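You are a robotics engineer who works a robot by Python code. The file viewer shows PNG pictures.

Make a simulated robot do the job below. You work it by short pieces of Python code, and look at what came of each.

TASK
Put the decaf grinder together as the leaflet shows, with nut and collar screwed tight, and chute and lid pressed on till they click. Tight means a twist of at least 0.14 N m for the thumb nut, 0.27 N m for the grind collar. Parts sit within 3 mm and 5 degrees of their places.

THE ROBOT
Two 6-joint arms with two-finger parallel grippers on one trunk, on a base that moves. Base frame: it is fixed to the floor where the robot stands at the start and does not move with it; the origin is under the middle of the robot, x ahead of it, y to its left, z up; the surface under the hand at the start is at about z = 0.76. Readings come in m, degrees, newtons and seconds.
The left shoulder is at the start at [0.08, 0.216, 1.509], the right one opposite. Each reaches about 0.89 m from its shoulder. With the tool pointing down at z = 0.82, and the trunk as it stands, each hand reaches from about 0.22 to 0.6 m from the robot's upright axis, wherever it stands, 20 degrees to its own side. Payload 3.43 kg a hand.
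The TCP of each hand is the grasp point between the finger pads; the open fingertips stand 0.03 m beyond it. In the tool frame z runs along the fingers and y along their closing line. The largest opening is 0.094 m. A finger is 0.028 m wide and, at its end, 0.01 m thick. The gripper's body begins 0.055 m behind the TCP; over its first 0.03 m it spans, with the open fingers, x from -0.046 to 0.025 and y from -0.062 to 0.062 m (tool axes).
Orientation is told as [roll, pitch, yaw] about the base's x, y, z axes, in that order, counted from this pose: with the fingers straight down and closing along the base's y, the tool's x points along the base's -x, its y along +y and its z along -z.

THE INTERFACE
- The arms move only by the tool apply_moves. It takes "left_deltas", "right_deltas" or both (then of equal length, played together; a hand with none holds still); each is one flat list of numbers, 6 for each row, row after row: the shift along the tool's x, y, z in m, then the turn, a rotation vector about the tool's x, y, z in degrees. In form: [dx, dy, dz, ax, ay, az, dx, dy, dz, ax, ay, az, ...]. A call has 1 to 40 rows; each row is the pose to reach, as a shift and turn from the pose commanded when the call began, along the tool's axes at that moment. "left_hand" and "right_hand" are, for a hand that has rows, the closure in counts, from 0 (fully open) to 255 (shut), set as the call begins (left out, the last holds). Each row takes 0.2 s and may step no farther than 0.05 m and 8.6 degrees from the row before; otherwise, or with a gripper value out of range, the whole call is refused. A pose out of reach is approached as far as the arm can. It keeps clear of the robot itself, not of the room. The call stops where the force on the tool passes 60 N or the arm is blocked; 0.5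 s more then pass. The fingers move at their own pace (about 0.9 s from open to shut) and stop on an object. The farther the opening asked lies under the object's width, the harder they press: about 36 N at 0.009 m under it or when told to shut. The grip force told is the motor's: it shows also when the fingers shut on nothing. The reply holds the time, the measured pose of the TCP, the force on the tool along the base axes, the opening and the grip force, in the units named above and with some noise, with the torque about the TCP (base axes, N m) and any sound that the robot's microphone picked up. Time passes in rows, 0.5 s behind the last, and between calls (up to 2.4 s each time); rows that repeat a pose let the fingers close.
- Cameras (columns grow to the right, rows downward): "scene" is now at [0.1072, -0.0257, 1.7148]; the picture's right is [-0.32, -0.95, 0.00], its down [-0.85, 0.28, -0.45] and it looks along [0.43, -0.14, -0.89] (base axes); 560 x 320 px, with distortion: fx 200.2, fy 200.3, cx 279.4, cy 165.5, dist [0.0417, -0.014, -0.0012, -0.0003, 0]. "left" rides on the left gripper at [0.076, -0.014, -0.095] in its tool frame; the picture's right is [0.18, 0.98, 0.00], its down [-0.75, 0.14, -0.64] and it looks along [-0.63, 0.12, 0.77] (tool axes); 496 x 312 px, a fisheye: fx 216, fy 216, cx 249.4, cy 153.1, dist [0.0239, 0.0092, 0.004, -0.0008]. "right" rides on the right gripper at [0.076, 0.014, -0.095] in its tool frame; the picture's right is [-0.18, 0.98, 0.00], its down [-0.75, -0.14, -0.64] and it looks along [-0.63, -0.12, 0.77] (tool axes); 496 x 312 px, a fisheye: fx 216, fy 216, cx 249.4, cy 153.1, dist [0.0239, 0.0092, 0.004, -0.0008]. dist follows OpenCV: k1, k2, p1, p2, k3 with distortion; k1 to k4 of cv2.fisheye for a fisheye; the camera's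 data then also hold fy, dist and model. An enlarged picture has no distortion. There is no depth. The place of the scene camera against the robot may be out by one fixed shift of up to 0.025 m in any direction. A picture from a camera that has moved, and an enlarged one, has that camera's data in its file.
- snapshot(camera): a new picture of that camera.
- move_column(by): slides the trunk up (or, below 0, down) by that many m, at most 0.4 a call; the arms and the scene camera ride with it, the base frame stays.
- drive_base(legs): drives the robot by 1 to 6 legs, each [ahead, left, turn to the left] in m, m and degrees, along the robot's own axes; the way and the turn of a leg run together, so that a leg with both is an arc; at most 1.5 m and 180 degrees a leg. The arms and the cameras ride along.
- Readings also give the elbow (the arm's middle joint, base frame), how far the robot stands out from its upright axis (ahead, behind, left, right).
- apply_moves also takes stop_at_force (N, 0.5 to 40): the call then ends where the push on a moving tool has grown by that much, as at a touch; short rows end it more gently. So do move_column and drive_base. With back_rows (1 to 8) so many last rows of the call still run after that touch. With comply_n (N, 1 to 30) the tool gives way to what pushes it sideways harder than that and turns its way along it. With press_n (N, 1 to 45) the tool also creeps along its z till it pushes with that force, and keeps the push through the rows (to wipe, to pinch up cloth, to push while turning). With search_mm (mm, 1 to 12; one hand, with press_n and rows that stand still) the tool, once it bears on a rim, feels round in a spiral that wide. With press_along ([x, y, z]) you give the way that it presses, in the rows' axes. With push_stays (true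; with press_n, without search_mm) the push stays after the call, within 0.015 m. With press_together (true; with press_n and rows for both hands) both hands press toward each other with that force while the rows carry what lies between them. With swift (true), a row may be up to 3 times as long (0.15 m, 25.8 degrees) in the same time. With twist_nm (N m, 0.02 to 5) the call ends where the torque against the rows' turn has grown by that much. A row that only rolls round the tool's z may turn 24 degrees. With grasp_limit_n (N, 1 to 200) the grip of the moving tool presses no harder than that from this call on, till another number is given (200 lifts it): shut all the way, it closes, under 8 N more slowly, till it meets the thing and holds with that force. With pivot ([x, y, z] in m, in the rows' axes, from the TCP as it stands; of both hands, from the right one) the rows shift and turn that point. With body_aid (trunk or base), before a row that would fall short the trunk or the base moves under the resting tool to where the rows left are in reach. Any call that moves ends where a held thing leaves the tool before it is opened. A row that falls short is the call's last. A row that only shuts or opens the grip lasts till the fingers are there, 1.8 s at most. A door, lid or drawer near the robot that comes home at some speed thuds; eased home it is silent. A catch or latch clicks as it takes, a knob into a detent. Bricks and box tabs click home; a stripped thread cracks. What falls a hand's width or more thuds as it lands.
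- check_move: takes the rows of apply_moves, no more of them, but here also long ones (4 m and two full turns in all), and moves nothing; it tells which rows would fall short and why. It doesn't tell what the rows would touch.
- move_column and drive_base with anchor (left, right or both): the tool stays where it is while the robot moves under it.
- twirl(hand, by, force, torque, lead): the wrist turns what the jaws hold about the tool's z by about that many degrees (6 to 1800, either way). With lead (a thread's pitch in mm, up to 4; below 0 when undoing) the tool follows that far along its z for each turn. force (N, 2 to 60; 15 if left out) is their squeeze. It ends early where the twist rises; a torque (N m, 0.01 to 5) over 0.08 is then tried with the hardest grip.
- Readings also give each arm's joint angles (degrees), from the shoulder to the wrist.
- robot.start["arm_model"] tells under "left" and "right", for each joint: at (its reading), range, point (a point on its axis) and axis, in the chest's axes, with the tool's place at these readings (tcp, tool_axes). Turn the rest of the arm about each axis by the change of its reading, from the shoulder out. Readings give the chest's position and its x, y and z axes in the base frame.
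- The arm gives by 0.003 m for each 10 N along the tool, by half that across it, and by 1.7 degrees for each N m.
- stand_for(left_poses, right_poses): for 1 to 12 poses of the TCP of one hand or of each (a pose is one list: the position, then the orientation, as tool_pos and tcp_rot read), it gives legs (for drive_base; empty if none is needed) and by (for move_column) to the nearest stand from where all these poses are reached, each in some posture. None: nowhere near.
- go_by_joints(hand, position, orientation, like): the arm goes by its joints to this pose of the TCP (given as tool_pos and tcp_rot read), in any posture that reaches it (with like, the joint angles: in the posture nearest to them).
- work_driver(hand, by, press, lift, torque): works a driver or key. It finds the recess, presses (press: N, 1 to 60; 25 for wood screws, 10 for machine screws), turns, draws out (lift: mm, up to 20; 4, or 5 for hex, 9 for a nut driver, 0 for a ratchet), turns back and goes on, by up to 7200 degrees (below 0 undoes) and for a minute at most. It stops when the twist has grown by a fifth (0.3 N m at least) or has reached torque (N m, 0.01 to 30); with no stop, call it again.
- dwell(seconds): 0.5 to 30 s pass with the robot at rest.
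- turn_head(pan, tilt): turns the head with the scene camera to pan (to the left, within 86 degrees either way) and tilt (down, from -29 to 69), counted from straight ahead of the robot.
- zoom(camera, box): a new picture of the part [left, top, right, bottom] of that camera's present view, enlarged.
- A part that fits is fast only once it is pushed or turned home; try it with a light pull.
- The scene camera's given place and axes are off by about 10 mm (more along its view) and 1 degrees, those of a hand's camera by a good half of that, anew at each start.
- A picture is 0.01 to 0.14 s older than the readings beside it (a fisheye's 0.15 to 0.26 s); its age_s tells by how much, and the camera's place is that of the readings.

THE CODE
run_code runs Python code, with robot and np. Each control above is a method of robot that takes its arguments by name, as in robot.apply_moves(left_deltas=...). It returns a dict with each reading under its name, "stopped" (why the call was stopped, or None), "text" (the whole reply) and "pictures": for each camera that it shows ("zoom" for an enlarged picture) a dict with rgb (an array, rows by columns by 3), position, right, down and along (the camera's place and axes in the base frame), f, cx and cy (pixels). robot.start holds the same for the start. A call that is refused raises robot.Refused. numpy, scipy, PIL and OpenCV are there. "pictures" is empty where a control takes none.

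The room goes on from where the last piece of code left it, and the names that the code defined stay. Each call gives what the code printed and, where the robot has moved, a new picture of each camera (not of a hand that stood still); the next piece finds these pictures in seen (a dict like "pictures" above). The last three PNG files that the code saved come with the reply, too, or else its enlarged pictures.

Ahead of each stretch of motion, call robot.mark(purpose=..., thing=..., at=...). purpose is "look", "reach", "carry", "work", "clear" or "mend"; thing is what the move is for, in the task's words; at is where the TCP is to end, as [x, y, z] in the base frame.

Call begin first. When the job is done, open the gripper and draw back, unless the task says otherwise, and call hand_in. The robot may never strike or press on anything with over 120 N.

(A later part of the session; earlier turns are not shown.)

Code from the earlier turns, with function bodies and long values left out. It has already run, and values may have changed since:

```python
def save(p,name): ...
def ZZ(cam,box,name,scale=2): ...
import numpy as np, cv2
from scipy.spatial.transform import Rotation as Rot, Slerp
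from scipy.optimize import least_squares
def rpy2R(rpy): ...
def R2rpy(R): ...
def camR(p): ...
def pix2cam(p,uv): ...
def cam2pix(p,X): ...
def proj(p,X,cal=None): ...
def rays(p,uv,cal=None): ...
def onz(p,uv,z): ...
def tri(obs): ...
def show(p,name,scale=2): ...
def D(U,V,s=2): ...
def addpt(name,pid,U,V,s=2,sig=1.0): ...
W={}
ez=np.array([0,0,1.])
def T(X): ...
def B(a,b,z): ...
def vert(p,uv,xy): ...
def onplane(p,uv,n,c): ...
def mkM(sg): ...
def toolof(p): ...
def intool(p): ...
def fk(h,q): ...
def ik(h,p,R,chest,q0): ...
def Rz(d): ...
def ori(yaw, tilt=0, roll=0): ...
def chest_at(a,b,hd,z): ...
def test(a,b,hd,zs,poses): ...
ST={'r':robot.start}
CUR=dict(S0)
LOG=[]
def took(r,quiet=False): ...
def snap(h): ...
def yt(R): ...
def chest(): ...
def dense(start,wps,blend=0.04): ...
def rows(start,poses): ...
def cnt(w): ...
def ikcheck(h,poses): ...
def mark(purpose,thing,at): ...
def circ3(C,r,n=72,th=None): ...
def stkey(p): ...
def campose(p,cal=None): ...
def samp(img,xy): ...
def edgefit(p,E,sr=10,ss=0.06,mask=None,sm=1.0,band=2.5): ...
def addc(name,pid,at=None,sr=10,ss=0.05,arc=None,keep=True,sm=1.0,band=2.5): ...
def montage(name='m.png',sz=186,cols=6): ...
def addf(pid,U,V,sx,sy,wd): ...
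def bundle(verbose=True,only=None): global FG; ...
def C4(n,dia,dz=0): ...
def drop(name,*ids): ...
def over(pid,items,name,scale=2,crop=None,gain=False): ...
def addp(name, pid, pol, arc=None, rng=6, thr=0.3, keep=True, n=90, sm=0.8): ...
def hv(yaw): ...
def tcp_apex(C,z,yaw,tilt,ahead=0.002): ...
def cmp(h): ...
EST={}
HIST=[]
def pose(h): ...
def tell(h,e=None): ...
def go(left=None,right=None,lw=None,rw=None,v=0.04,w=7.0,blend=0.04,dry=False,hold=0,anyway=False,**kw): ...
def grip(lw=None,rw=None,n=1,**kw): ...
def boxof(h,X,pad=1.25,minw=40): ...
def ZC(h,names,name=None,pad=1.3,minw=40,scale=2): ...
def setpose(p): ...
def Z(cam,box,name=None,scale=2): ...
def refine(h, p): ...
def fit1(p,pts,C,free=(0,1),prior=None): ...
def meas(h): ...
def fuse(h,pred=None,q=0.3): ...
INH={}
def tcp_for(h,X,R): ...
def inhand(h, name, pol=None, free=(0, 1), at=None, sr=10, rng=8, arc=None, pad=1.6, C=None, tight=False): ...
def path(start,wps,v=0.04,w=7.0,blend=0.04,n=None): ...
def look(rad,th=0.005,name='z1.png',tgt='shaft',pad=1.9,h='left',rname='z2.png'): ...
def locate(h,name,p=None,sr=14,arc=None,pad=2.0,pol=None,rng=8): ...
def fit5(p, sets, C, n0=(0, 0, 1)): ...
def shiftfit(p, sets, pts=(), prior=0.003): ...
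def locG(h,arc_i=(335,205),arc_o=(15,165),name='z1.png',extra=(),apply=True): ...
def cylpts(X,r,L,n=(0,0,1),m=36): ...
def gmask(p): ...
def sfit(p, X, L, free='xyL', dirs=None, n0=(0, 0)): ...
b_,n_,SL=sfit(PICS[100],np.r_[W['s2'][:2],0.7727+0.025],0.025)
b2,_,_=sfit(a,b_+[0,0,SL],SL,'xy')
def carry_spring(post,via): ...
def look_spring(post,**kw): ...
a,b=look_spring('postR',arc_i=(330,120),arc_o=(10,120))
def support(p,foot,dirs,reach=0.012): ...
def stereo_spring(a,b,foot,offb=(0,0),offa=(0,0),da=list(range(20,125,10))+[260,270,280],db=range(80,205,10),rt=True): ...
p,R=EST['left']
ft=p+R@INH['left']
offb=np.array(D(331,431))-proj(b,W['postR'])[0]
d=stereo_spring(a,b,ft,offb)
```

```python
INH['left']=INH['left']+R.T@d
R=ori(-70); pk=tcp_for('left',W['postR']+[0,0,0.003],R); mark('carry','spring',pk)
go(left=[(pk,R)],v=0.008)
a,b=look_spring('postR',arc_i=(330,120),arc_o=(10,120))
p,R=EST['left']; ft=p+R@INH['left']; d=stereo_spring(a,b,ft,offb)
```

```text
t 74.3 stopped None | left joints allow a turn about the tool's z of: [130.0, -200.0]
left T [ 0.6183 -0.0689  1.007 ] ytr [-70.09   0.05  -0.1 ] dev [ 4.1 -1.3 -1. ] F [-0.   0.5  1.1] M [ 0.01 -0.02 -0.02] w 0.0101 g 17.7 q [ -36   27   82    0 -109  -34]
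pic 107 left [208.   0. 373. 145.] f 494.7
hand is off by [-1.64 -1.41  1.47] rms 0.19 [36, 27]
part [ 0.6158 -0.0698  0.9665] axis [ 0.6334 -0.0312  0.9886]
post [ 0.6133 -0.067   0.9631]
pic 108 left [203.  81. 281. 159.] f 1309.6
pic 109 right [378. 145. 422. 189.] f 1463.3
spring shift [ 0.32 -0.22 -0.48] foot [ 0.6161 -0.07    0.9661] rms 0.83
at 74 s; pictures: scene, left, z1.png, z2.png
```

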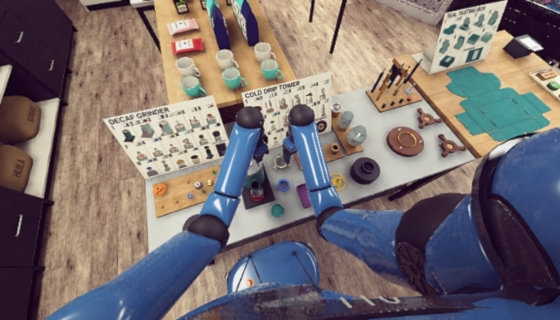

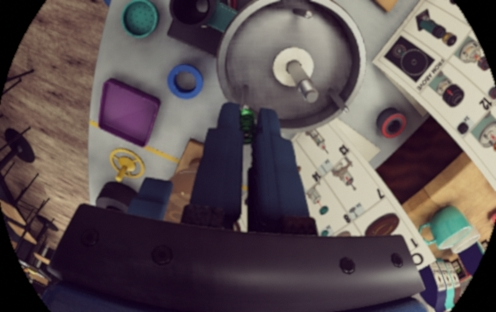

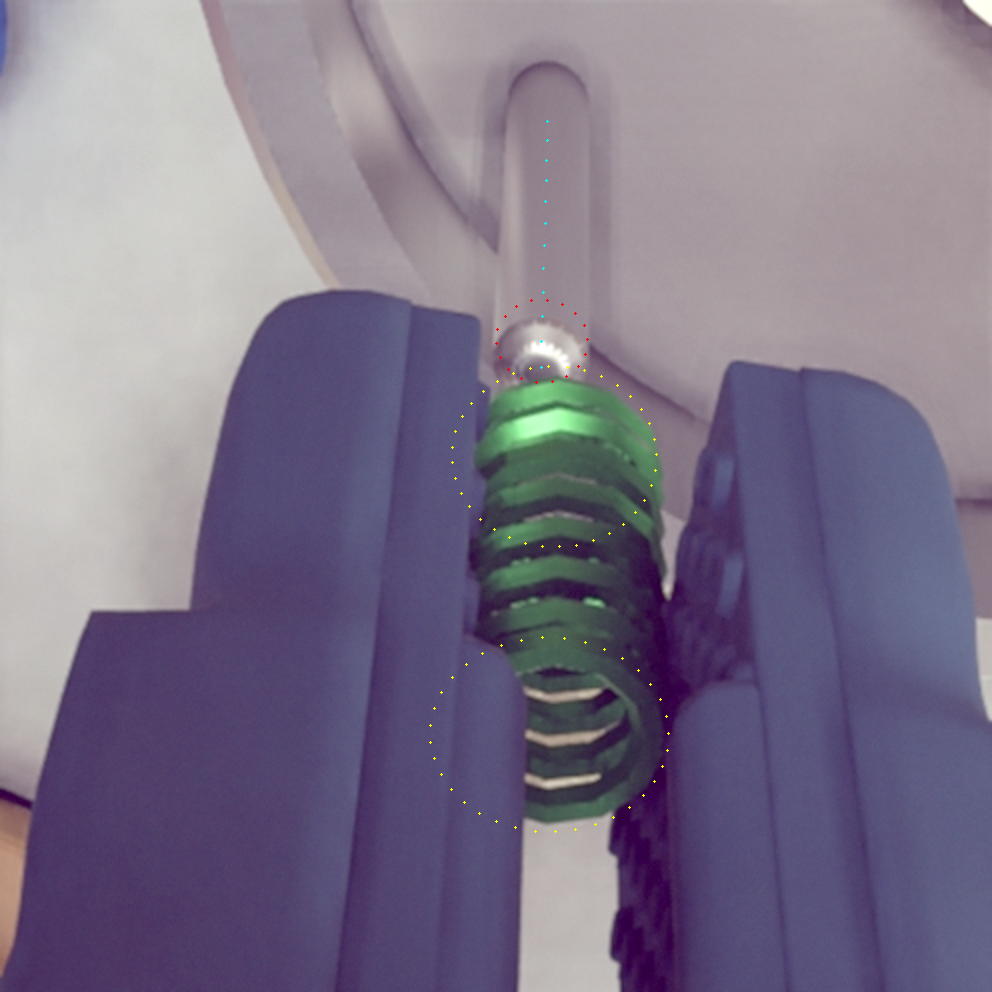

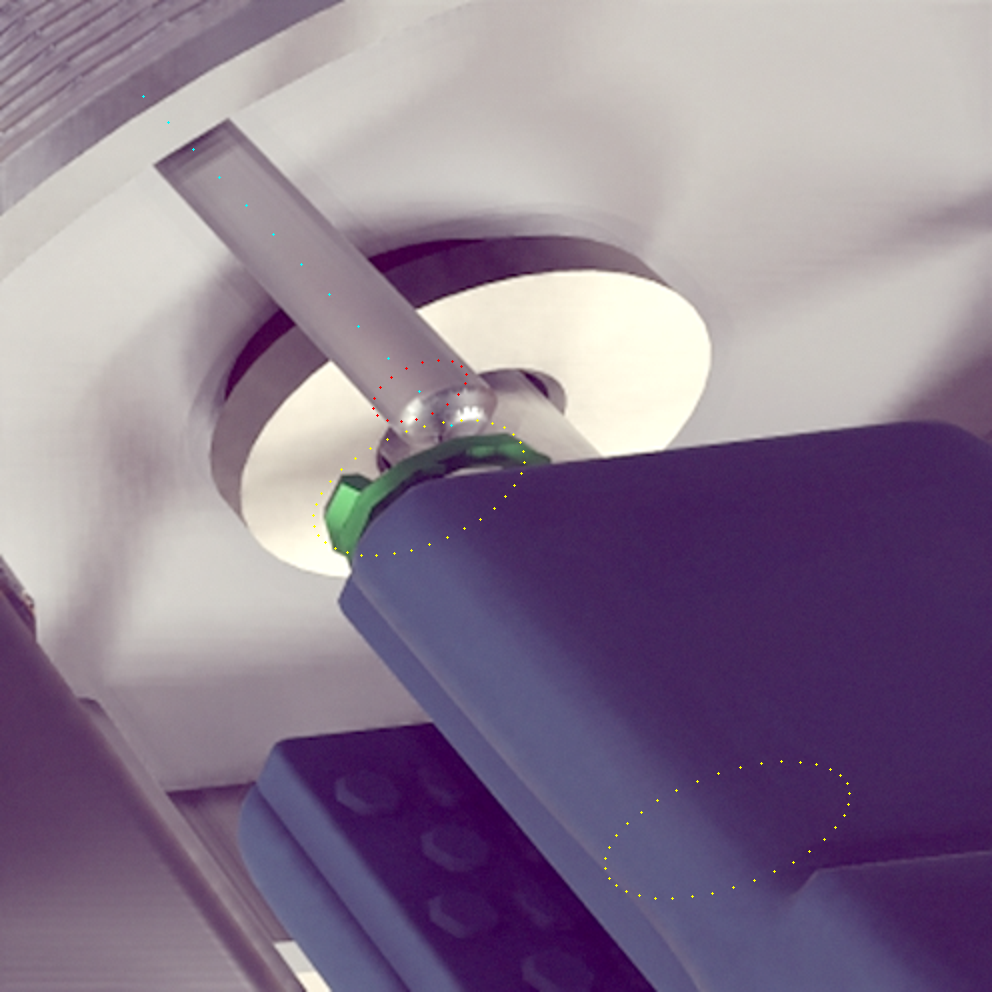

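```python
took(robot.dwell(seconds=0.5)); tell('left',fuse('left',EST['left']))
a,b=look_spring('postR',arc_i=(330,120),arc_o=(10,120))
p,R=EST['left']; ft=p+R@INH['left']; d=stereo_spring(a,b,ft,offb)
print([(l['t']) for l in LOG[-8:]])
```

```text
t 74.8 stopped None | 
left T [ 0.6183 -0.0687  1.0069] ytr [-70.08   0.04  -0.11] dev [ 1.6  1.6 -1.6] F [-0.  -0.7 -0.3] M [-0.01 -0.   -0.03] w 0.0101 g 18.1 q [ -36   27   82    0 -109  -34]
pic 110 left [208.   0. 373. 146.] f 494.7
hand is off by [-1.6  -1.14  0.72] rms 0.2 [36, 27]
part [ 0.6158 -0.0693  0.9657] axis [ 0.6334 -0.0312  0.9886]
post [ 0.6133 -0.067   0.9631]
pic 111 left [204.  81. 280. 157.] f 1342.3
pic 112 right [378. 145. 422. 189.] f 1463.3
spring shift [ 0.43 -0.31 -0.71] foot [ 0.6162 -0.0696  0.965 ] rms 0.89
[64.4, 65.6, 68.3, 69.4, 70.8, 73.4, 74.3, 74.8]
at 75 s; pictures: scene, z1.png, z2.png
```

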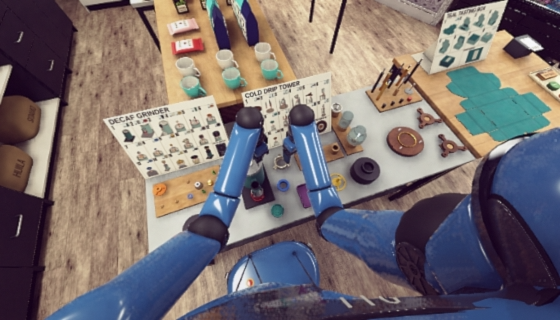

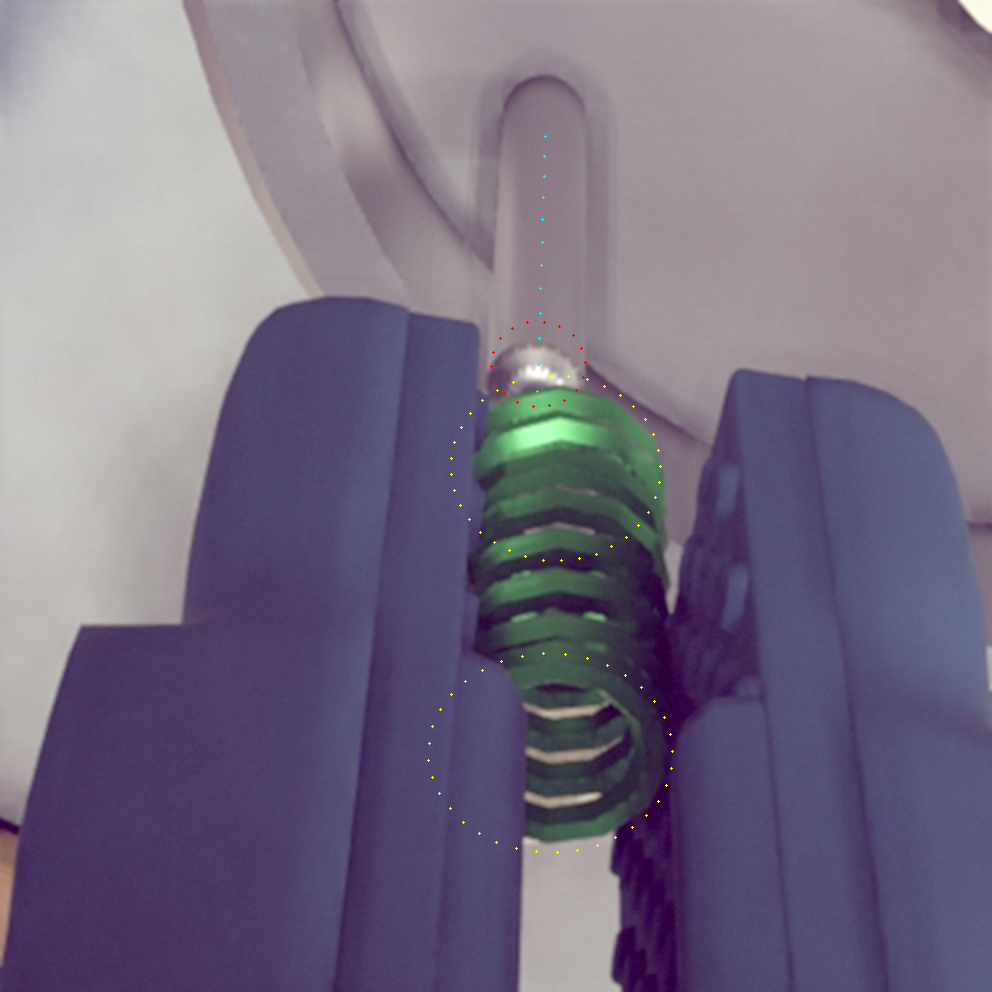

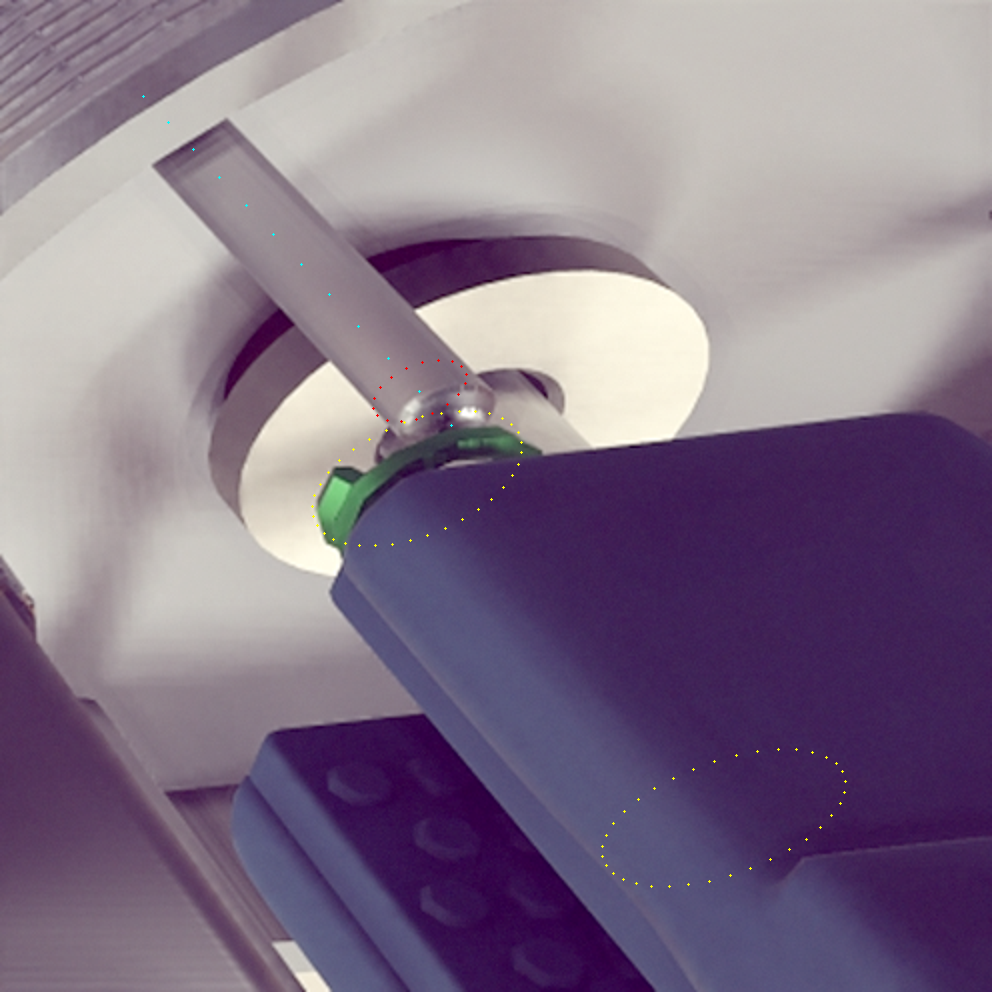

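```python
INH['left']=INH['left']+R.T@d*0.6
p,R=EST['left']; pk=tcp_for('left',W['postR']+[0,0,0.002],R); print(T(pk-p)*1000); mark('carry','spring',pk)
go(left=[(pk,R)],v=0.008,hold=2)
a,b=look_spring('postR',arc_i=(330,120),arc_o=(10,120))
p,R=EST['left']; ft=p+R@INH['left']; d=stereo_spring(a,b,ft,offb)
```

```text
[-2.6958  2.4561 -0.1652]
t 75.9 stopped None | left joints allow a turn about the tool's z of: [130.0, -200.0]
left T [ 0.6157 -0.0672  1.0071] ytr [-70.07   0.09  -0.02] dev [ 1.7  0.2 -0.4] F [ 0.7 -0.   0.6] M [ 0.01 -0.02  0.02] w 0.0101 g 17.5 q [ -36   26   83    0 -110  -35]
pic 113 left [211.   0. 373. 148.] f 503.5
hand is off by [-2.13 -0.33  1.  ] rms 0.19 [37, 27]
part [ 0.613  -0.0672  0.9657] axis [ 0.6334 -0.0312  0.9886]
post [ 0.6133 -0.067   0.9631]
pic 114 left [207.  85. 278. 156.] f 1446.1
pic 115 right [380. 144. 424. 188.] f 1446.1
spring shift [ 0.24 -0.1  -0.23] foot [ 0.6133 -0.0673  0.9655] rms 1.04
at 76 s; pictures: scene, z1.png, z2.png
```

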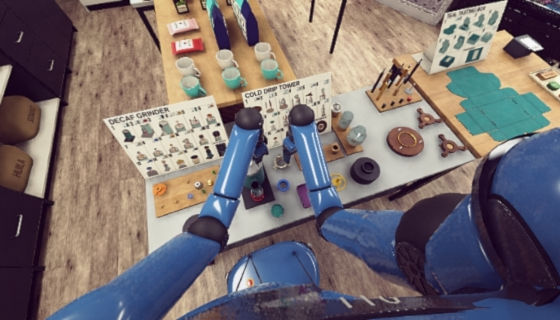

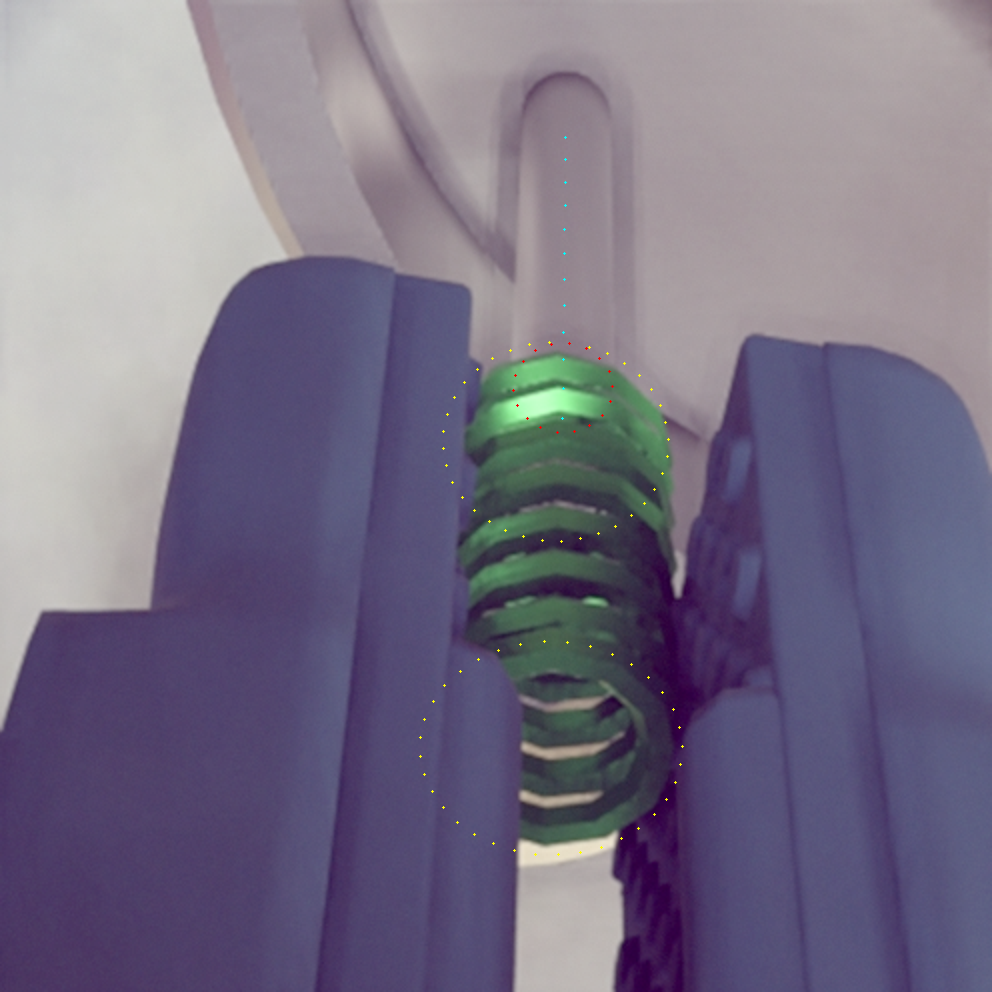

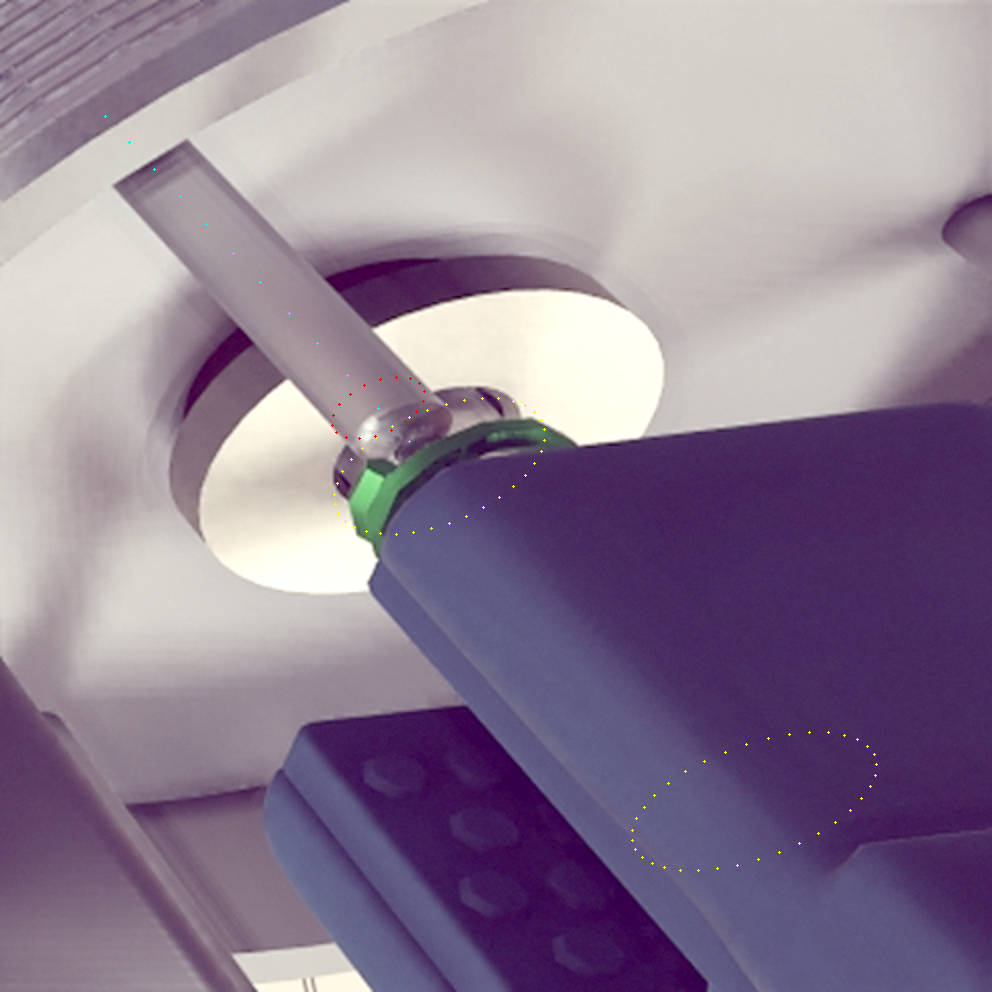

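```python
BIAS={'left':B(-0.0016,-0.0008,0.0005),'right':np.zeros(3)}
def fuse(h,pred=None,q=0.3):
    p,R=meas(h); HIST.append((h,ST['r']['t'],pred,(p,R),np.array(ST['r'][h+'_tool_pos']),ST['r'][h+'_joint angles'],ST['r']['chest position']))
    p=p+BIAS[h]
    if pred is None or np.linalg.norm(pred[0]-p)>0.0045: EST[h]=(p,R)
    else:
        k=min(0.4,q/(q+0.9)); EST[h]=(pred[0]+k*(p-pred[0]),Rot.from_matrix([pred[1],R]).mean(weights=[0.6,0.4]).as_matrix())
    return None if pred is None else (T(p-pred[0])*1000).round(1)
p,R=EST['left']; pk=np.r_[p[:2],0.9463+0.03]; mark('carry','spring',pk)
go(left=[(pk,R)],v=0.006,stop_at_force=4)
a=Z('left',[205,75,290,160],'z1.png'); b=Z('right',[360,125,420,185],'z2.png')
```

```text
t 77.8 stopped None | left joints allow a turn about the tool's z of: [130.0, -200.0]
left T [ 0.6136 -0.0676  0.9763] ytr [-70.04   0.08  -0.04] dev [ 0. -0. -0.] F [-0.6 -0.4 -0.1] M [-0.01  0.03 -0.02] w 0.0101 g 17.6 q [ -36   25   79    0 -104  -35]
at 78 s; pictures: scene, left, z1.png, z2.png
```

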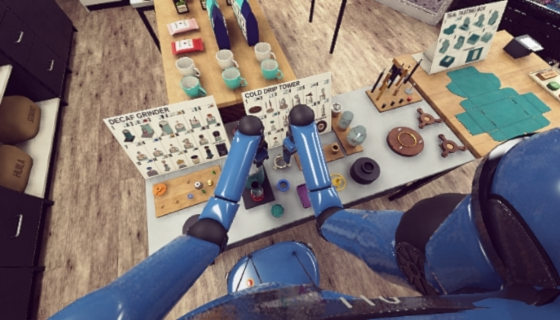

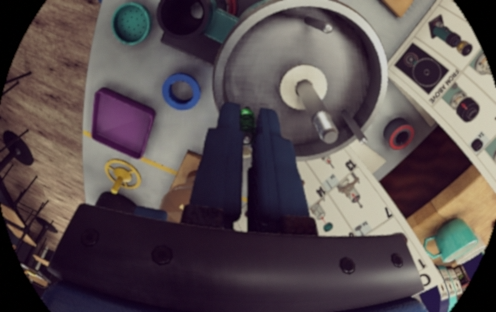

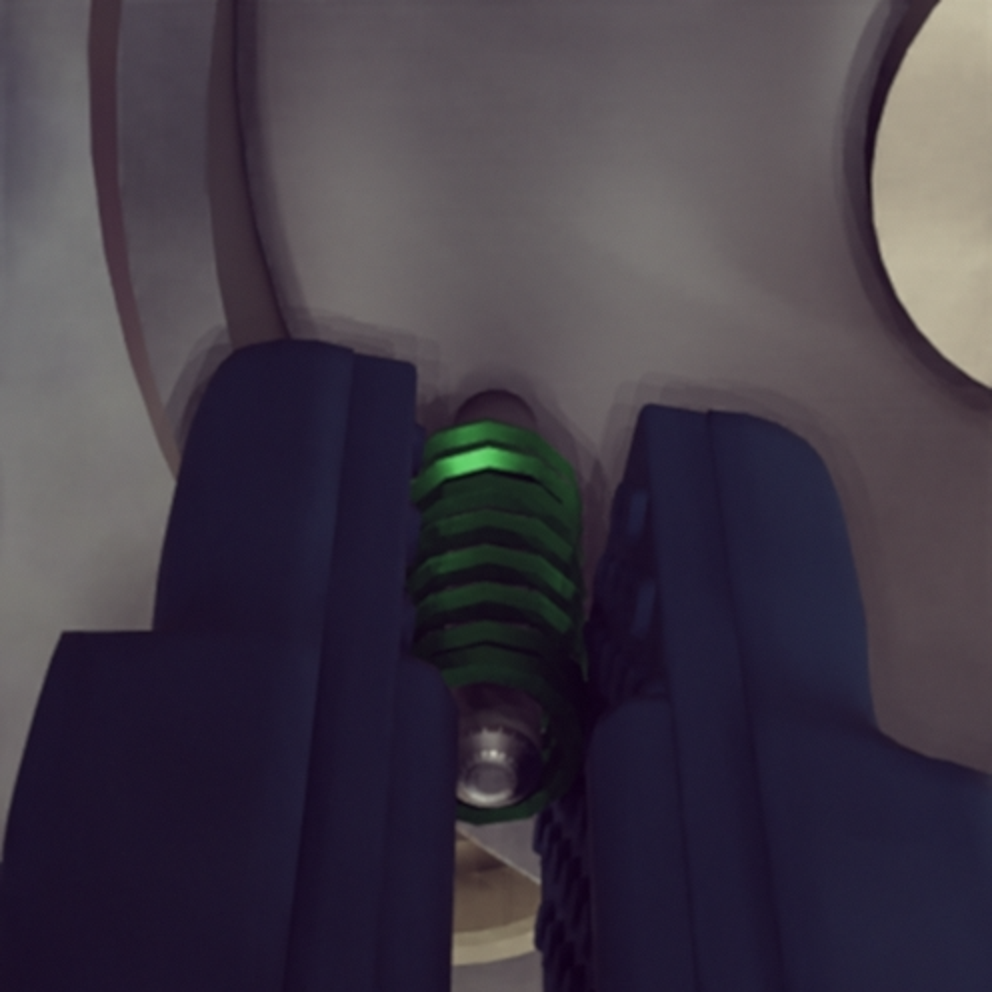

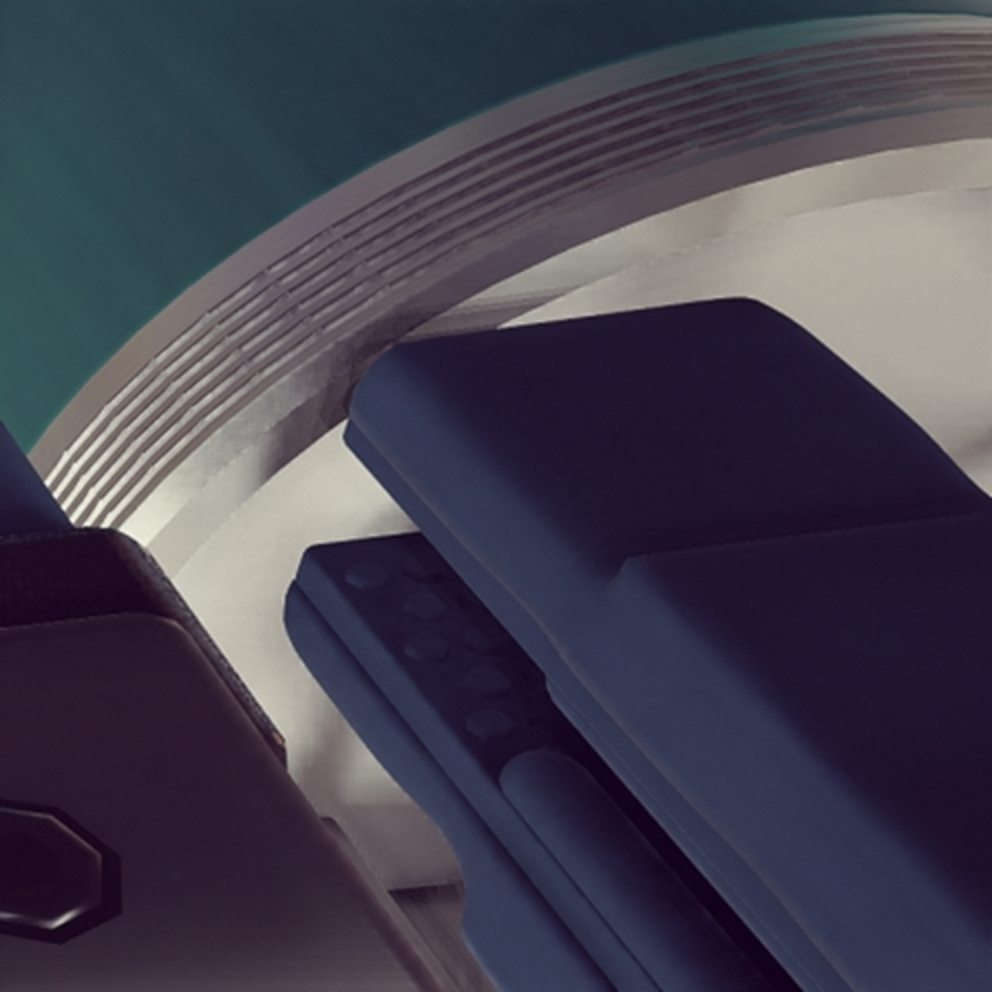

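```python
def reach_spring(n,via):
    p,R=EST['left']; mark('clear','spring',p); grip(lw=0.019)
    p,R=EST['left']; RL=ori(-70); hov=np.r_[W[n][:2],0.7727+0.0135+0.03+0.016]; mark('reach','spring',hov)
    go(left=[(np.r_[p[:2],via[0]],R,0.015)]+[(v,RL,0.05) for v in via[1:]]+[(hov+0.07*ez,RL,0.04),(hov,RL)],lw=0.024)
    top=np.r_[W[n][:2],0.7727+SL]; a=ZC('left',list(cylpts(top,0.0055,SL,m=8)),pad=2.0); b_,_,_=sfit(a,top,SL,'xy'); over(a['id'],[cylpts(b_+[0,0,SL],0.0055,SL)],'z1.png'); print('known',T(top)); return b_
b_=reach_spring('s1',[1.032,B(0.68,0.05,1.03)])
c=Z('right',[355,115,440,200],'z2.png')
```

```text
t 78.6 stopped None | left joints allow a turn about the tool's z of: [130.0, -200.0]
left T [ 0.6136 -0.0676  0.9763] ytr [-70.03   0.08  -0.06] dev [ 0.3 -0.1 -0.3] F [-0.2  0.5  0.5] M [ 0.01  0.02 -0.02] w 0.0189 g 0.2 q [ -35   25   79    0 -104  -35]
t 81.7 stopped None | left joints allow a turn about the tool's z of: [110.0, -230.0]
left T [0.7147 0.1365 0.8313] ytr [-70.01   0.01  -0.03] dev [ 0.1 -0.4 -2.5] F [-0.3 -0.6 -1.9] M [ 0.   -0.02  0.02] w 0.0242 g 0.1 q [-10  33  39   0 -73 -60]
pic 118 left [212.  83. 277. 148.] f 1572.9
spring foot [0.7138 0.1362 0.7727] L 0.0257 lean [0. 0.] rms 3.35
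known [0.7146 0.1367 0.7984]
at 82 s; pictures: scene, left, z1.png, z2.png
```

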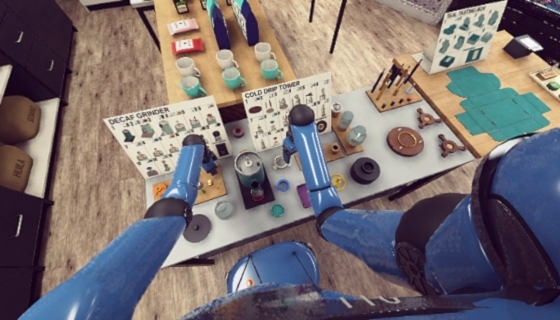

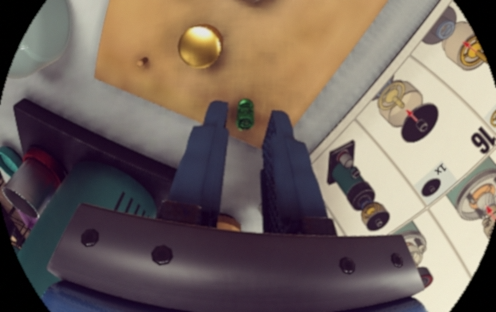

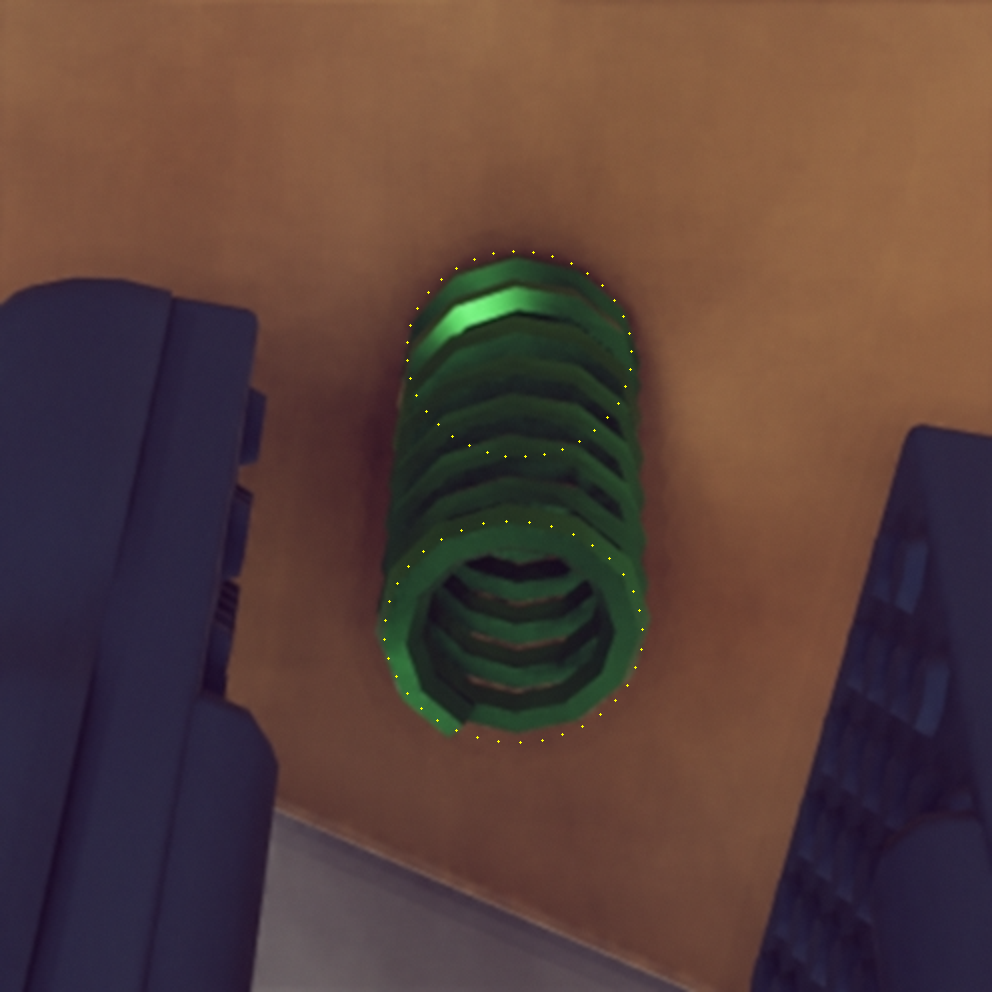

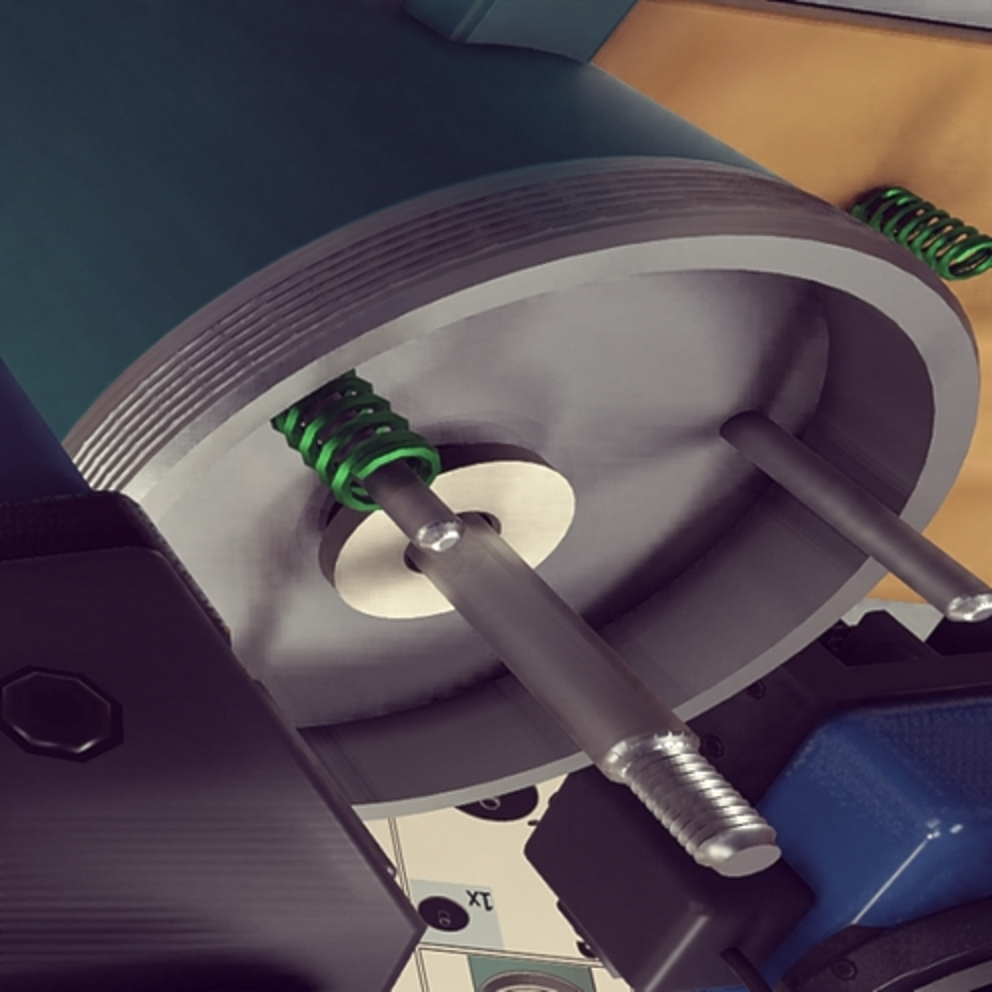

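```python
def spring_inhand(name=None):
    a=Z('left',[208,89,282,163]); p,R=EST['left']; x0=np.array([0.0005,-0.0004,0.0426])
    U,ho=support(a,p+R@x0,list(range(50,115,10))+[260,270,280])
    def f(x):
        Q=cylpts(p+R@(x0+[x[0],x[1],0])+[0,0,SL-0.0009],0.0046,SL-0.0018); uv=proj(a,Q); rw=0.0009*np.linalg.norm(proj(a,Q+0.001*camR(a)[:,0])-uv,axis=1)/0.001
        return np.r_[(uv@U.T+rw[:,None]).max(0)-ho,x[1]/0.0001]
    s=least_squares(f,[0,0],loss='soft_l1',x_scale=0.001); INH['left']=x0+[*s.x,0]; print('in hand',INH['left'],s.fun.round(1))
    if name: over(a['id'],[cylpts(p+R@INH['left']+[0,0,SL],0.0055,SL)],name)
print('first spring was',INH['left'])
def pick_spring(xy):
    R=ori(-70); pg=np.r_[xy,0.7727+0.0126+0.03]; mark('reach','spring',pg)
    go(left=[(pg+0.011*ez,R,0.003),(pg,R)],v=0.012)
    grip(lw=0,grasp_limit_n=10); spring_inhand('z3.png')
def carry_spring(post,via):
    p,R=EST['left']; RL=ori(-70); pre=tcp_for('left',W[post]+[0,0,0.004],RL); mark('carry','spring',pre)
    go(left=[(p+0.07*ez,R,0.04)]+[(v,RL,0.04) for v in via]+[(pre+0.012*ez,RL,0.01),(pre,RL)],hold=1)
pick_spring((b_[:2]+W['s1'][:2])/2)
carry_spring('postB',[B(0.69,0.06,1.02)])
a,b=look_spring('postB',arc_i=(20,220),arc_o=(60,200))
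```

```text
first spring was [ 0.0006 -0.0004  0.0424]
t 82.9 stopped None | left joints allow a turn about the tool's z of: [110.0, -230.0]
left T [0.7142 0.1364 0.8152] ytr [-70.01   0.01  -0.08] dev [-0.1 -0.5 -1.5] F [ 0.4 -0.5 -0.1] M [-0.05  0.02 -0.01] w 0.0242 g 0.0 q [-10  36  32   0 -67 -60]
t 84.5 stopped None | left joints allow a turn about the tool's z of: [110.0, -230.0]
left T [0.7142 0.1364 0.8152] ytr [-70.02   0.04  -0.11] dev [ 0.3 -0.1 -0.7] F [ 0.1  0.5 -0.1] M [0.02 0.   0.  ] w 0.0104 g 7.7 q [-10  36  32   0 -68 -60]
in hand [-0.0003 -0.0003  0.0426] [-0.1 -0.6  0.5  0.6  0.5  1.   2.   1.5  1.2  1.3  0.7]
t 87.2 stopped None | left joints allow a turn about the tool's z of: [130.0, -210.0]
left T [ 0.6751 -0.0313  1.0098] ytr [-70.01   0.01  -0.05] dev [ 1.  -2.   1.3] F [-0.4  0.2 -0.5] M [-0.02 -0.04 -0.02] w 0.0104 g 8.2 q [ -29   32   74    0 -106  -42]
pic 121 left [119.   0. 278. 145.] f 503.5
hand is off by [-0.48 -0.51  1.64] rms 0.11 [26, 23]
part [ 0.6744 -0.0322  0.9688] axis [ 0.6334 -0.0312  0.9886]
post [ 0.6745 -0.0309  0.9627]
pic 122 left [204.  82. 279. 157.] f 1363.5
pic 123 right [371. 186. 415. 230.] f 1390.0
at 87 s; pictures: scene, left, z3.png, z1.png, z2.png
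```

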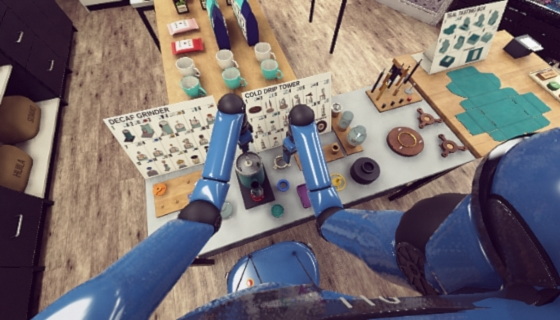

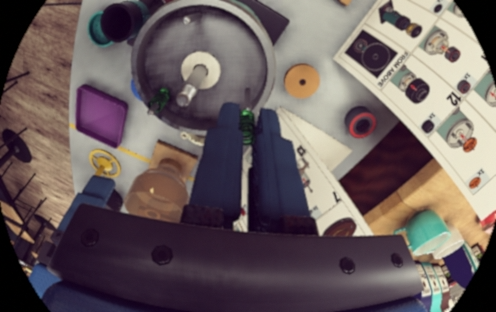

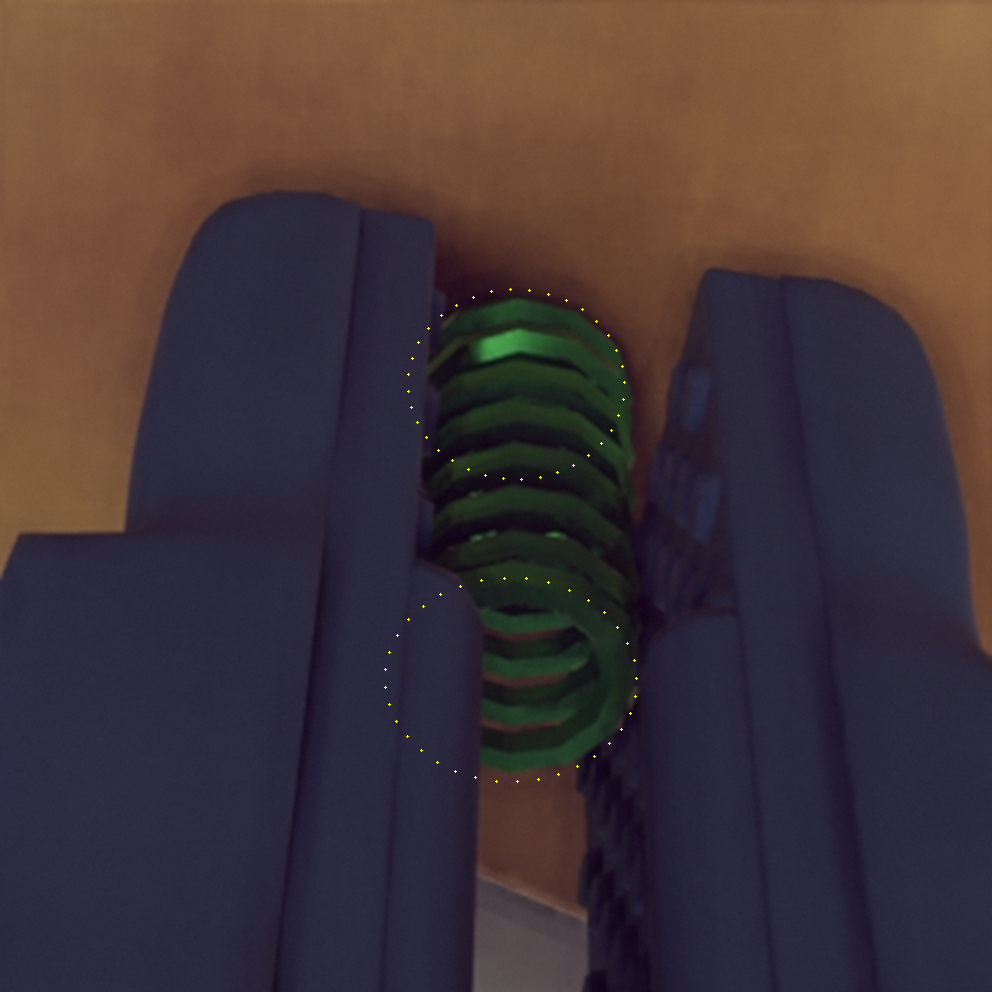

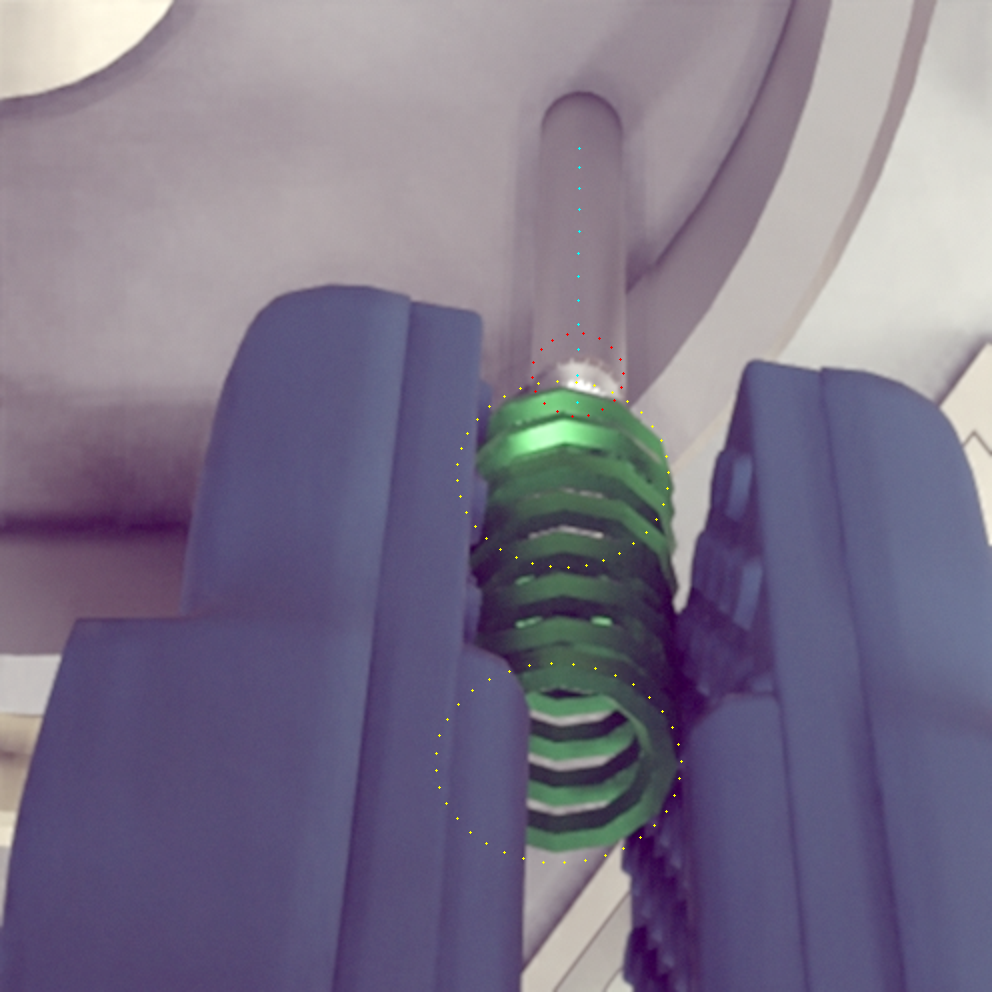

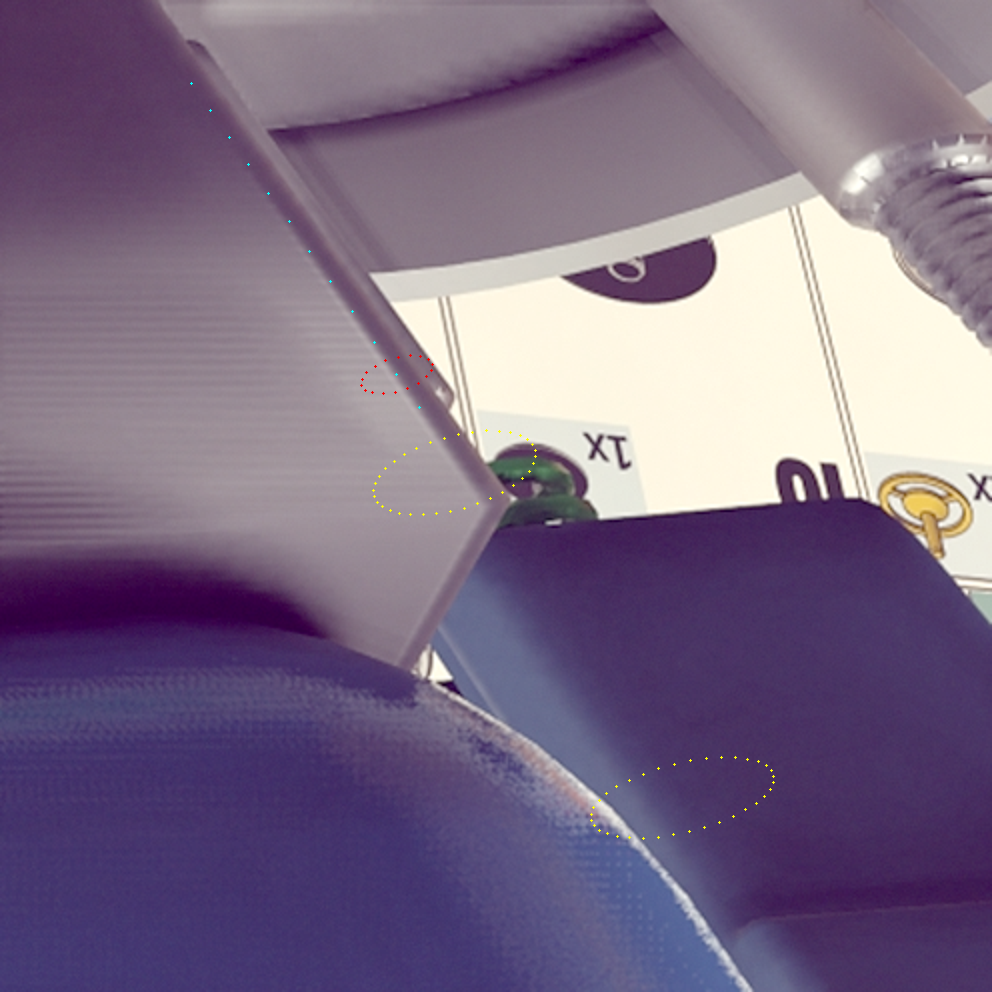

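```python
def put_spring(post,adj=np.zeros(3)):
    p,R=EST['left']; pk=tcp_for('left',W[post],R)+adj; end=np.r_[pk[:2],0.9463+0.03]; mark('carry','spring',end)
    go(left=[(pk+0.002*ez,R,0.001),(end,R)],v=0.006,stop_at_force=4)
    a=Z('left',[205,75,290,160],'z3.png')
put_spring('postB',B(0.0002,-0.0004,0))
```

```text
t 89.4 stopped None | left joints allow a turn about the tool's z of: [130.0, -210.0]
left T [ 0.675  -0.0309  0.9761] ytr [-70.01   0.04  -0.1 ] dev [ 0.4  0.6 -2.7] F [ 0.3 -0.9  0.3] M [-0.01  0.03  0.  ] w 0.0104 g 7.4 q [ -28   31   69    0 -100  -42]
at 89 s; pictures: scene, left, z3.png
```

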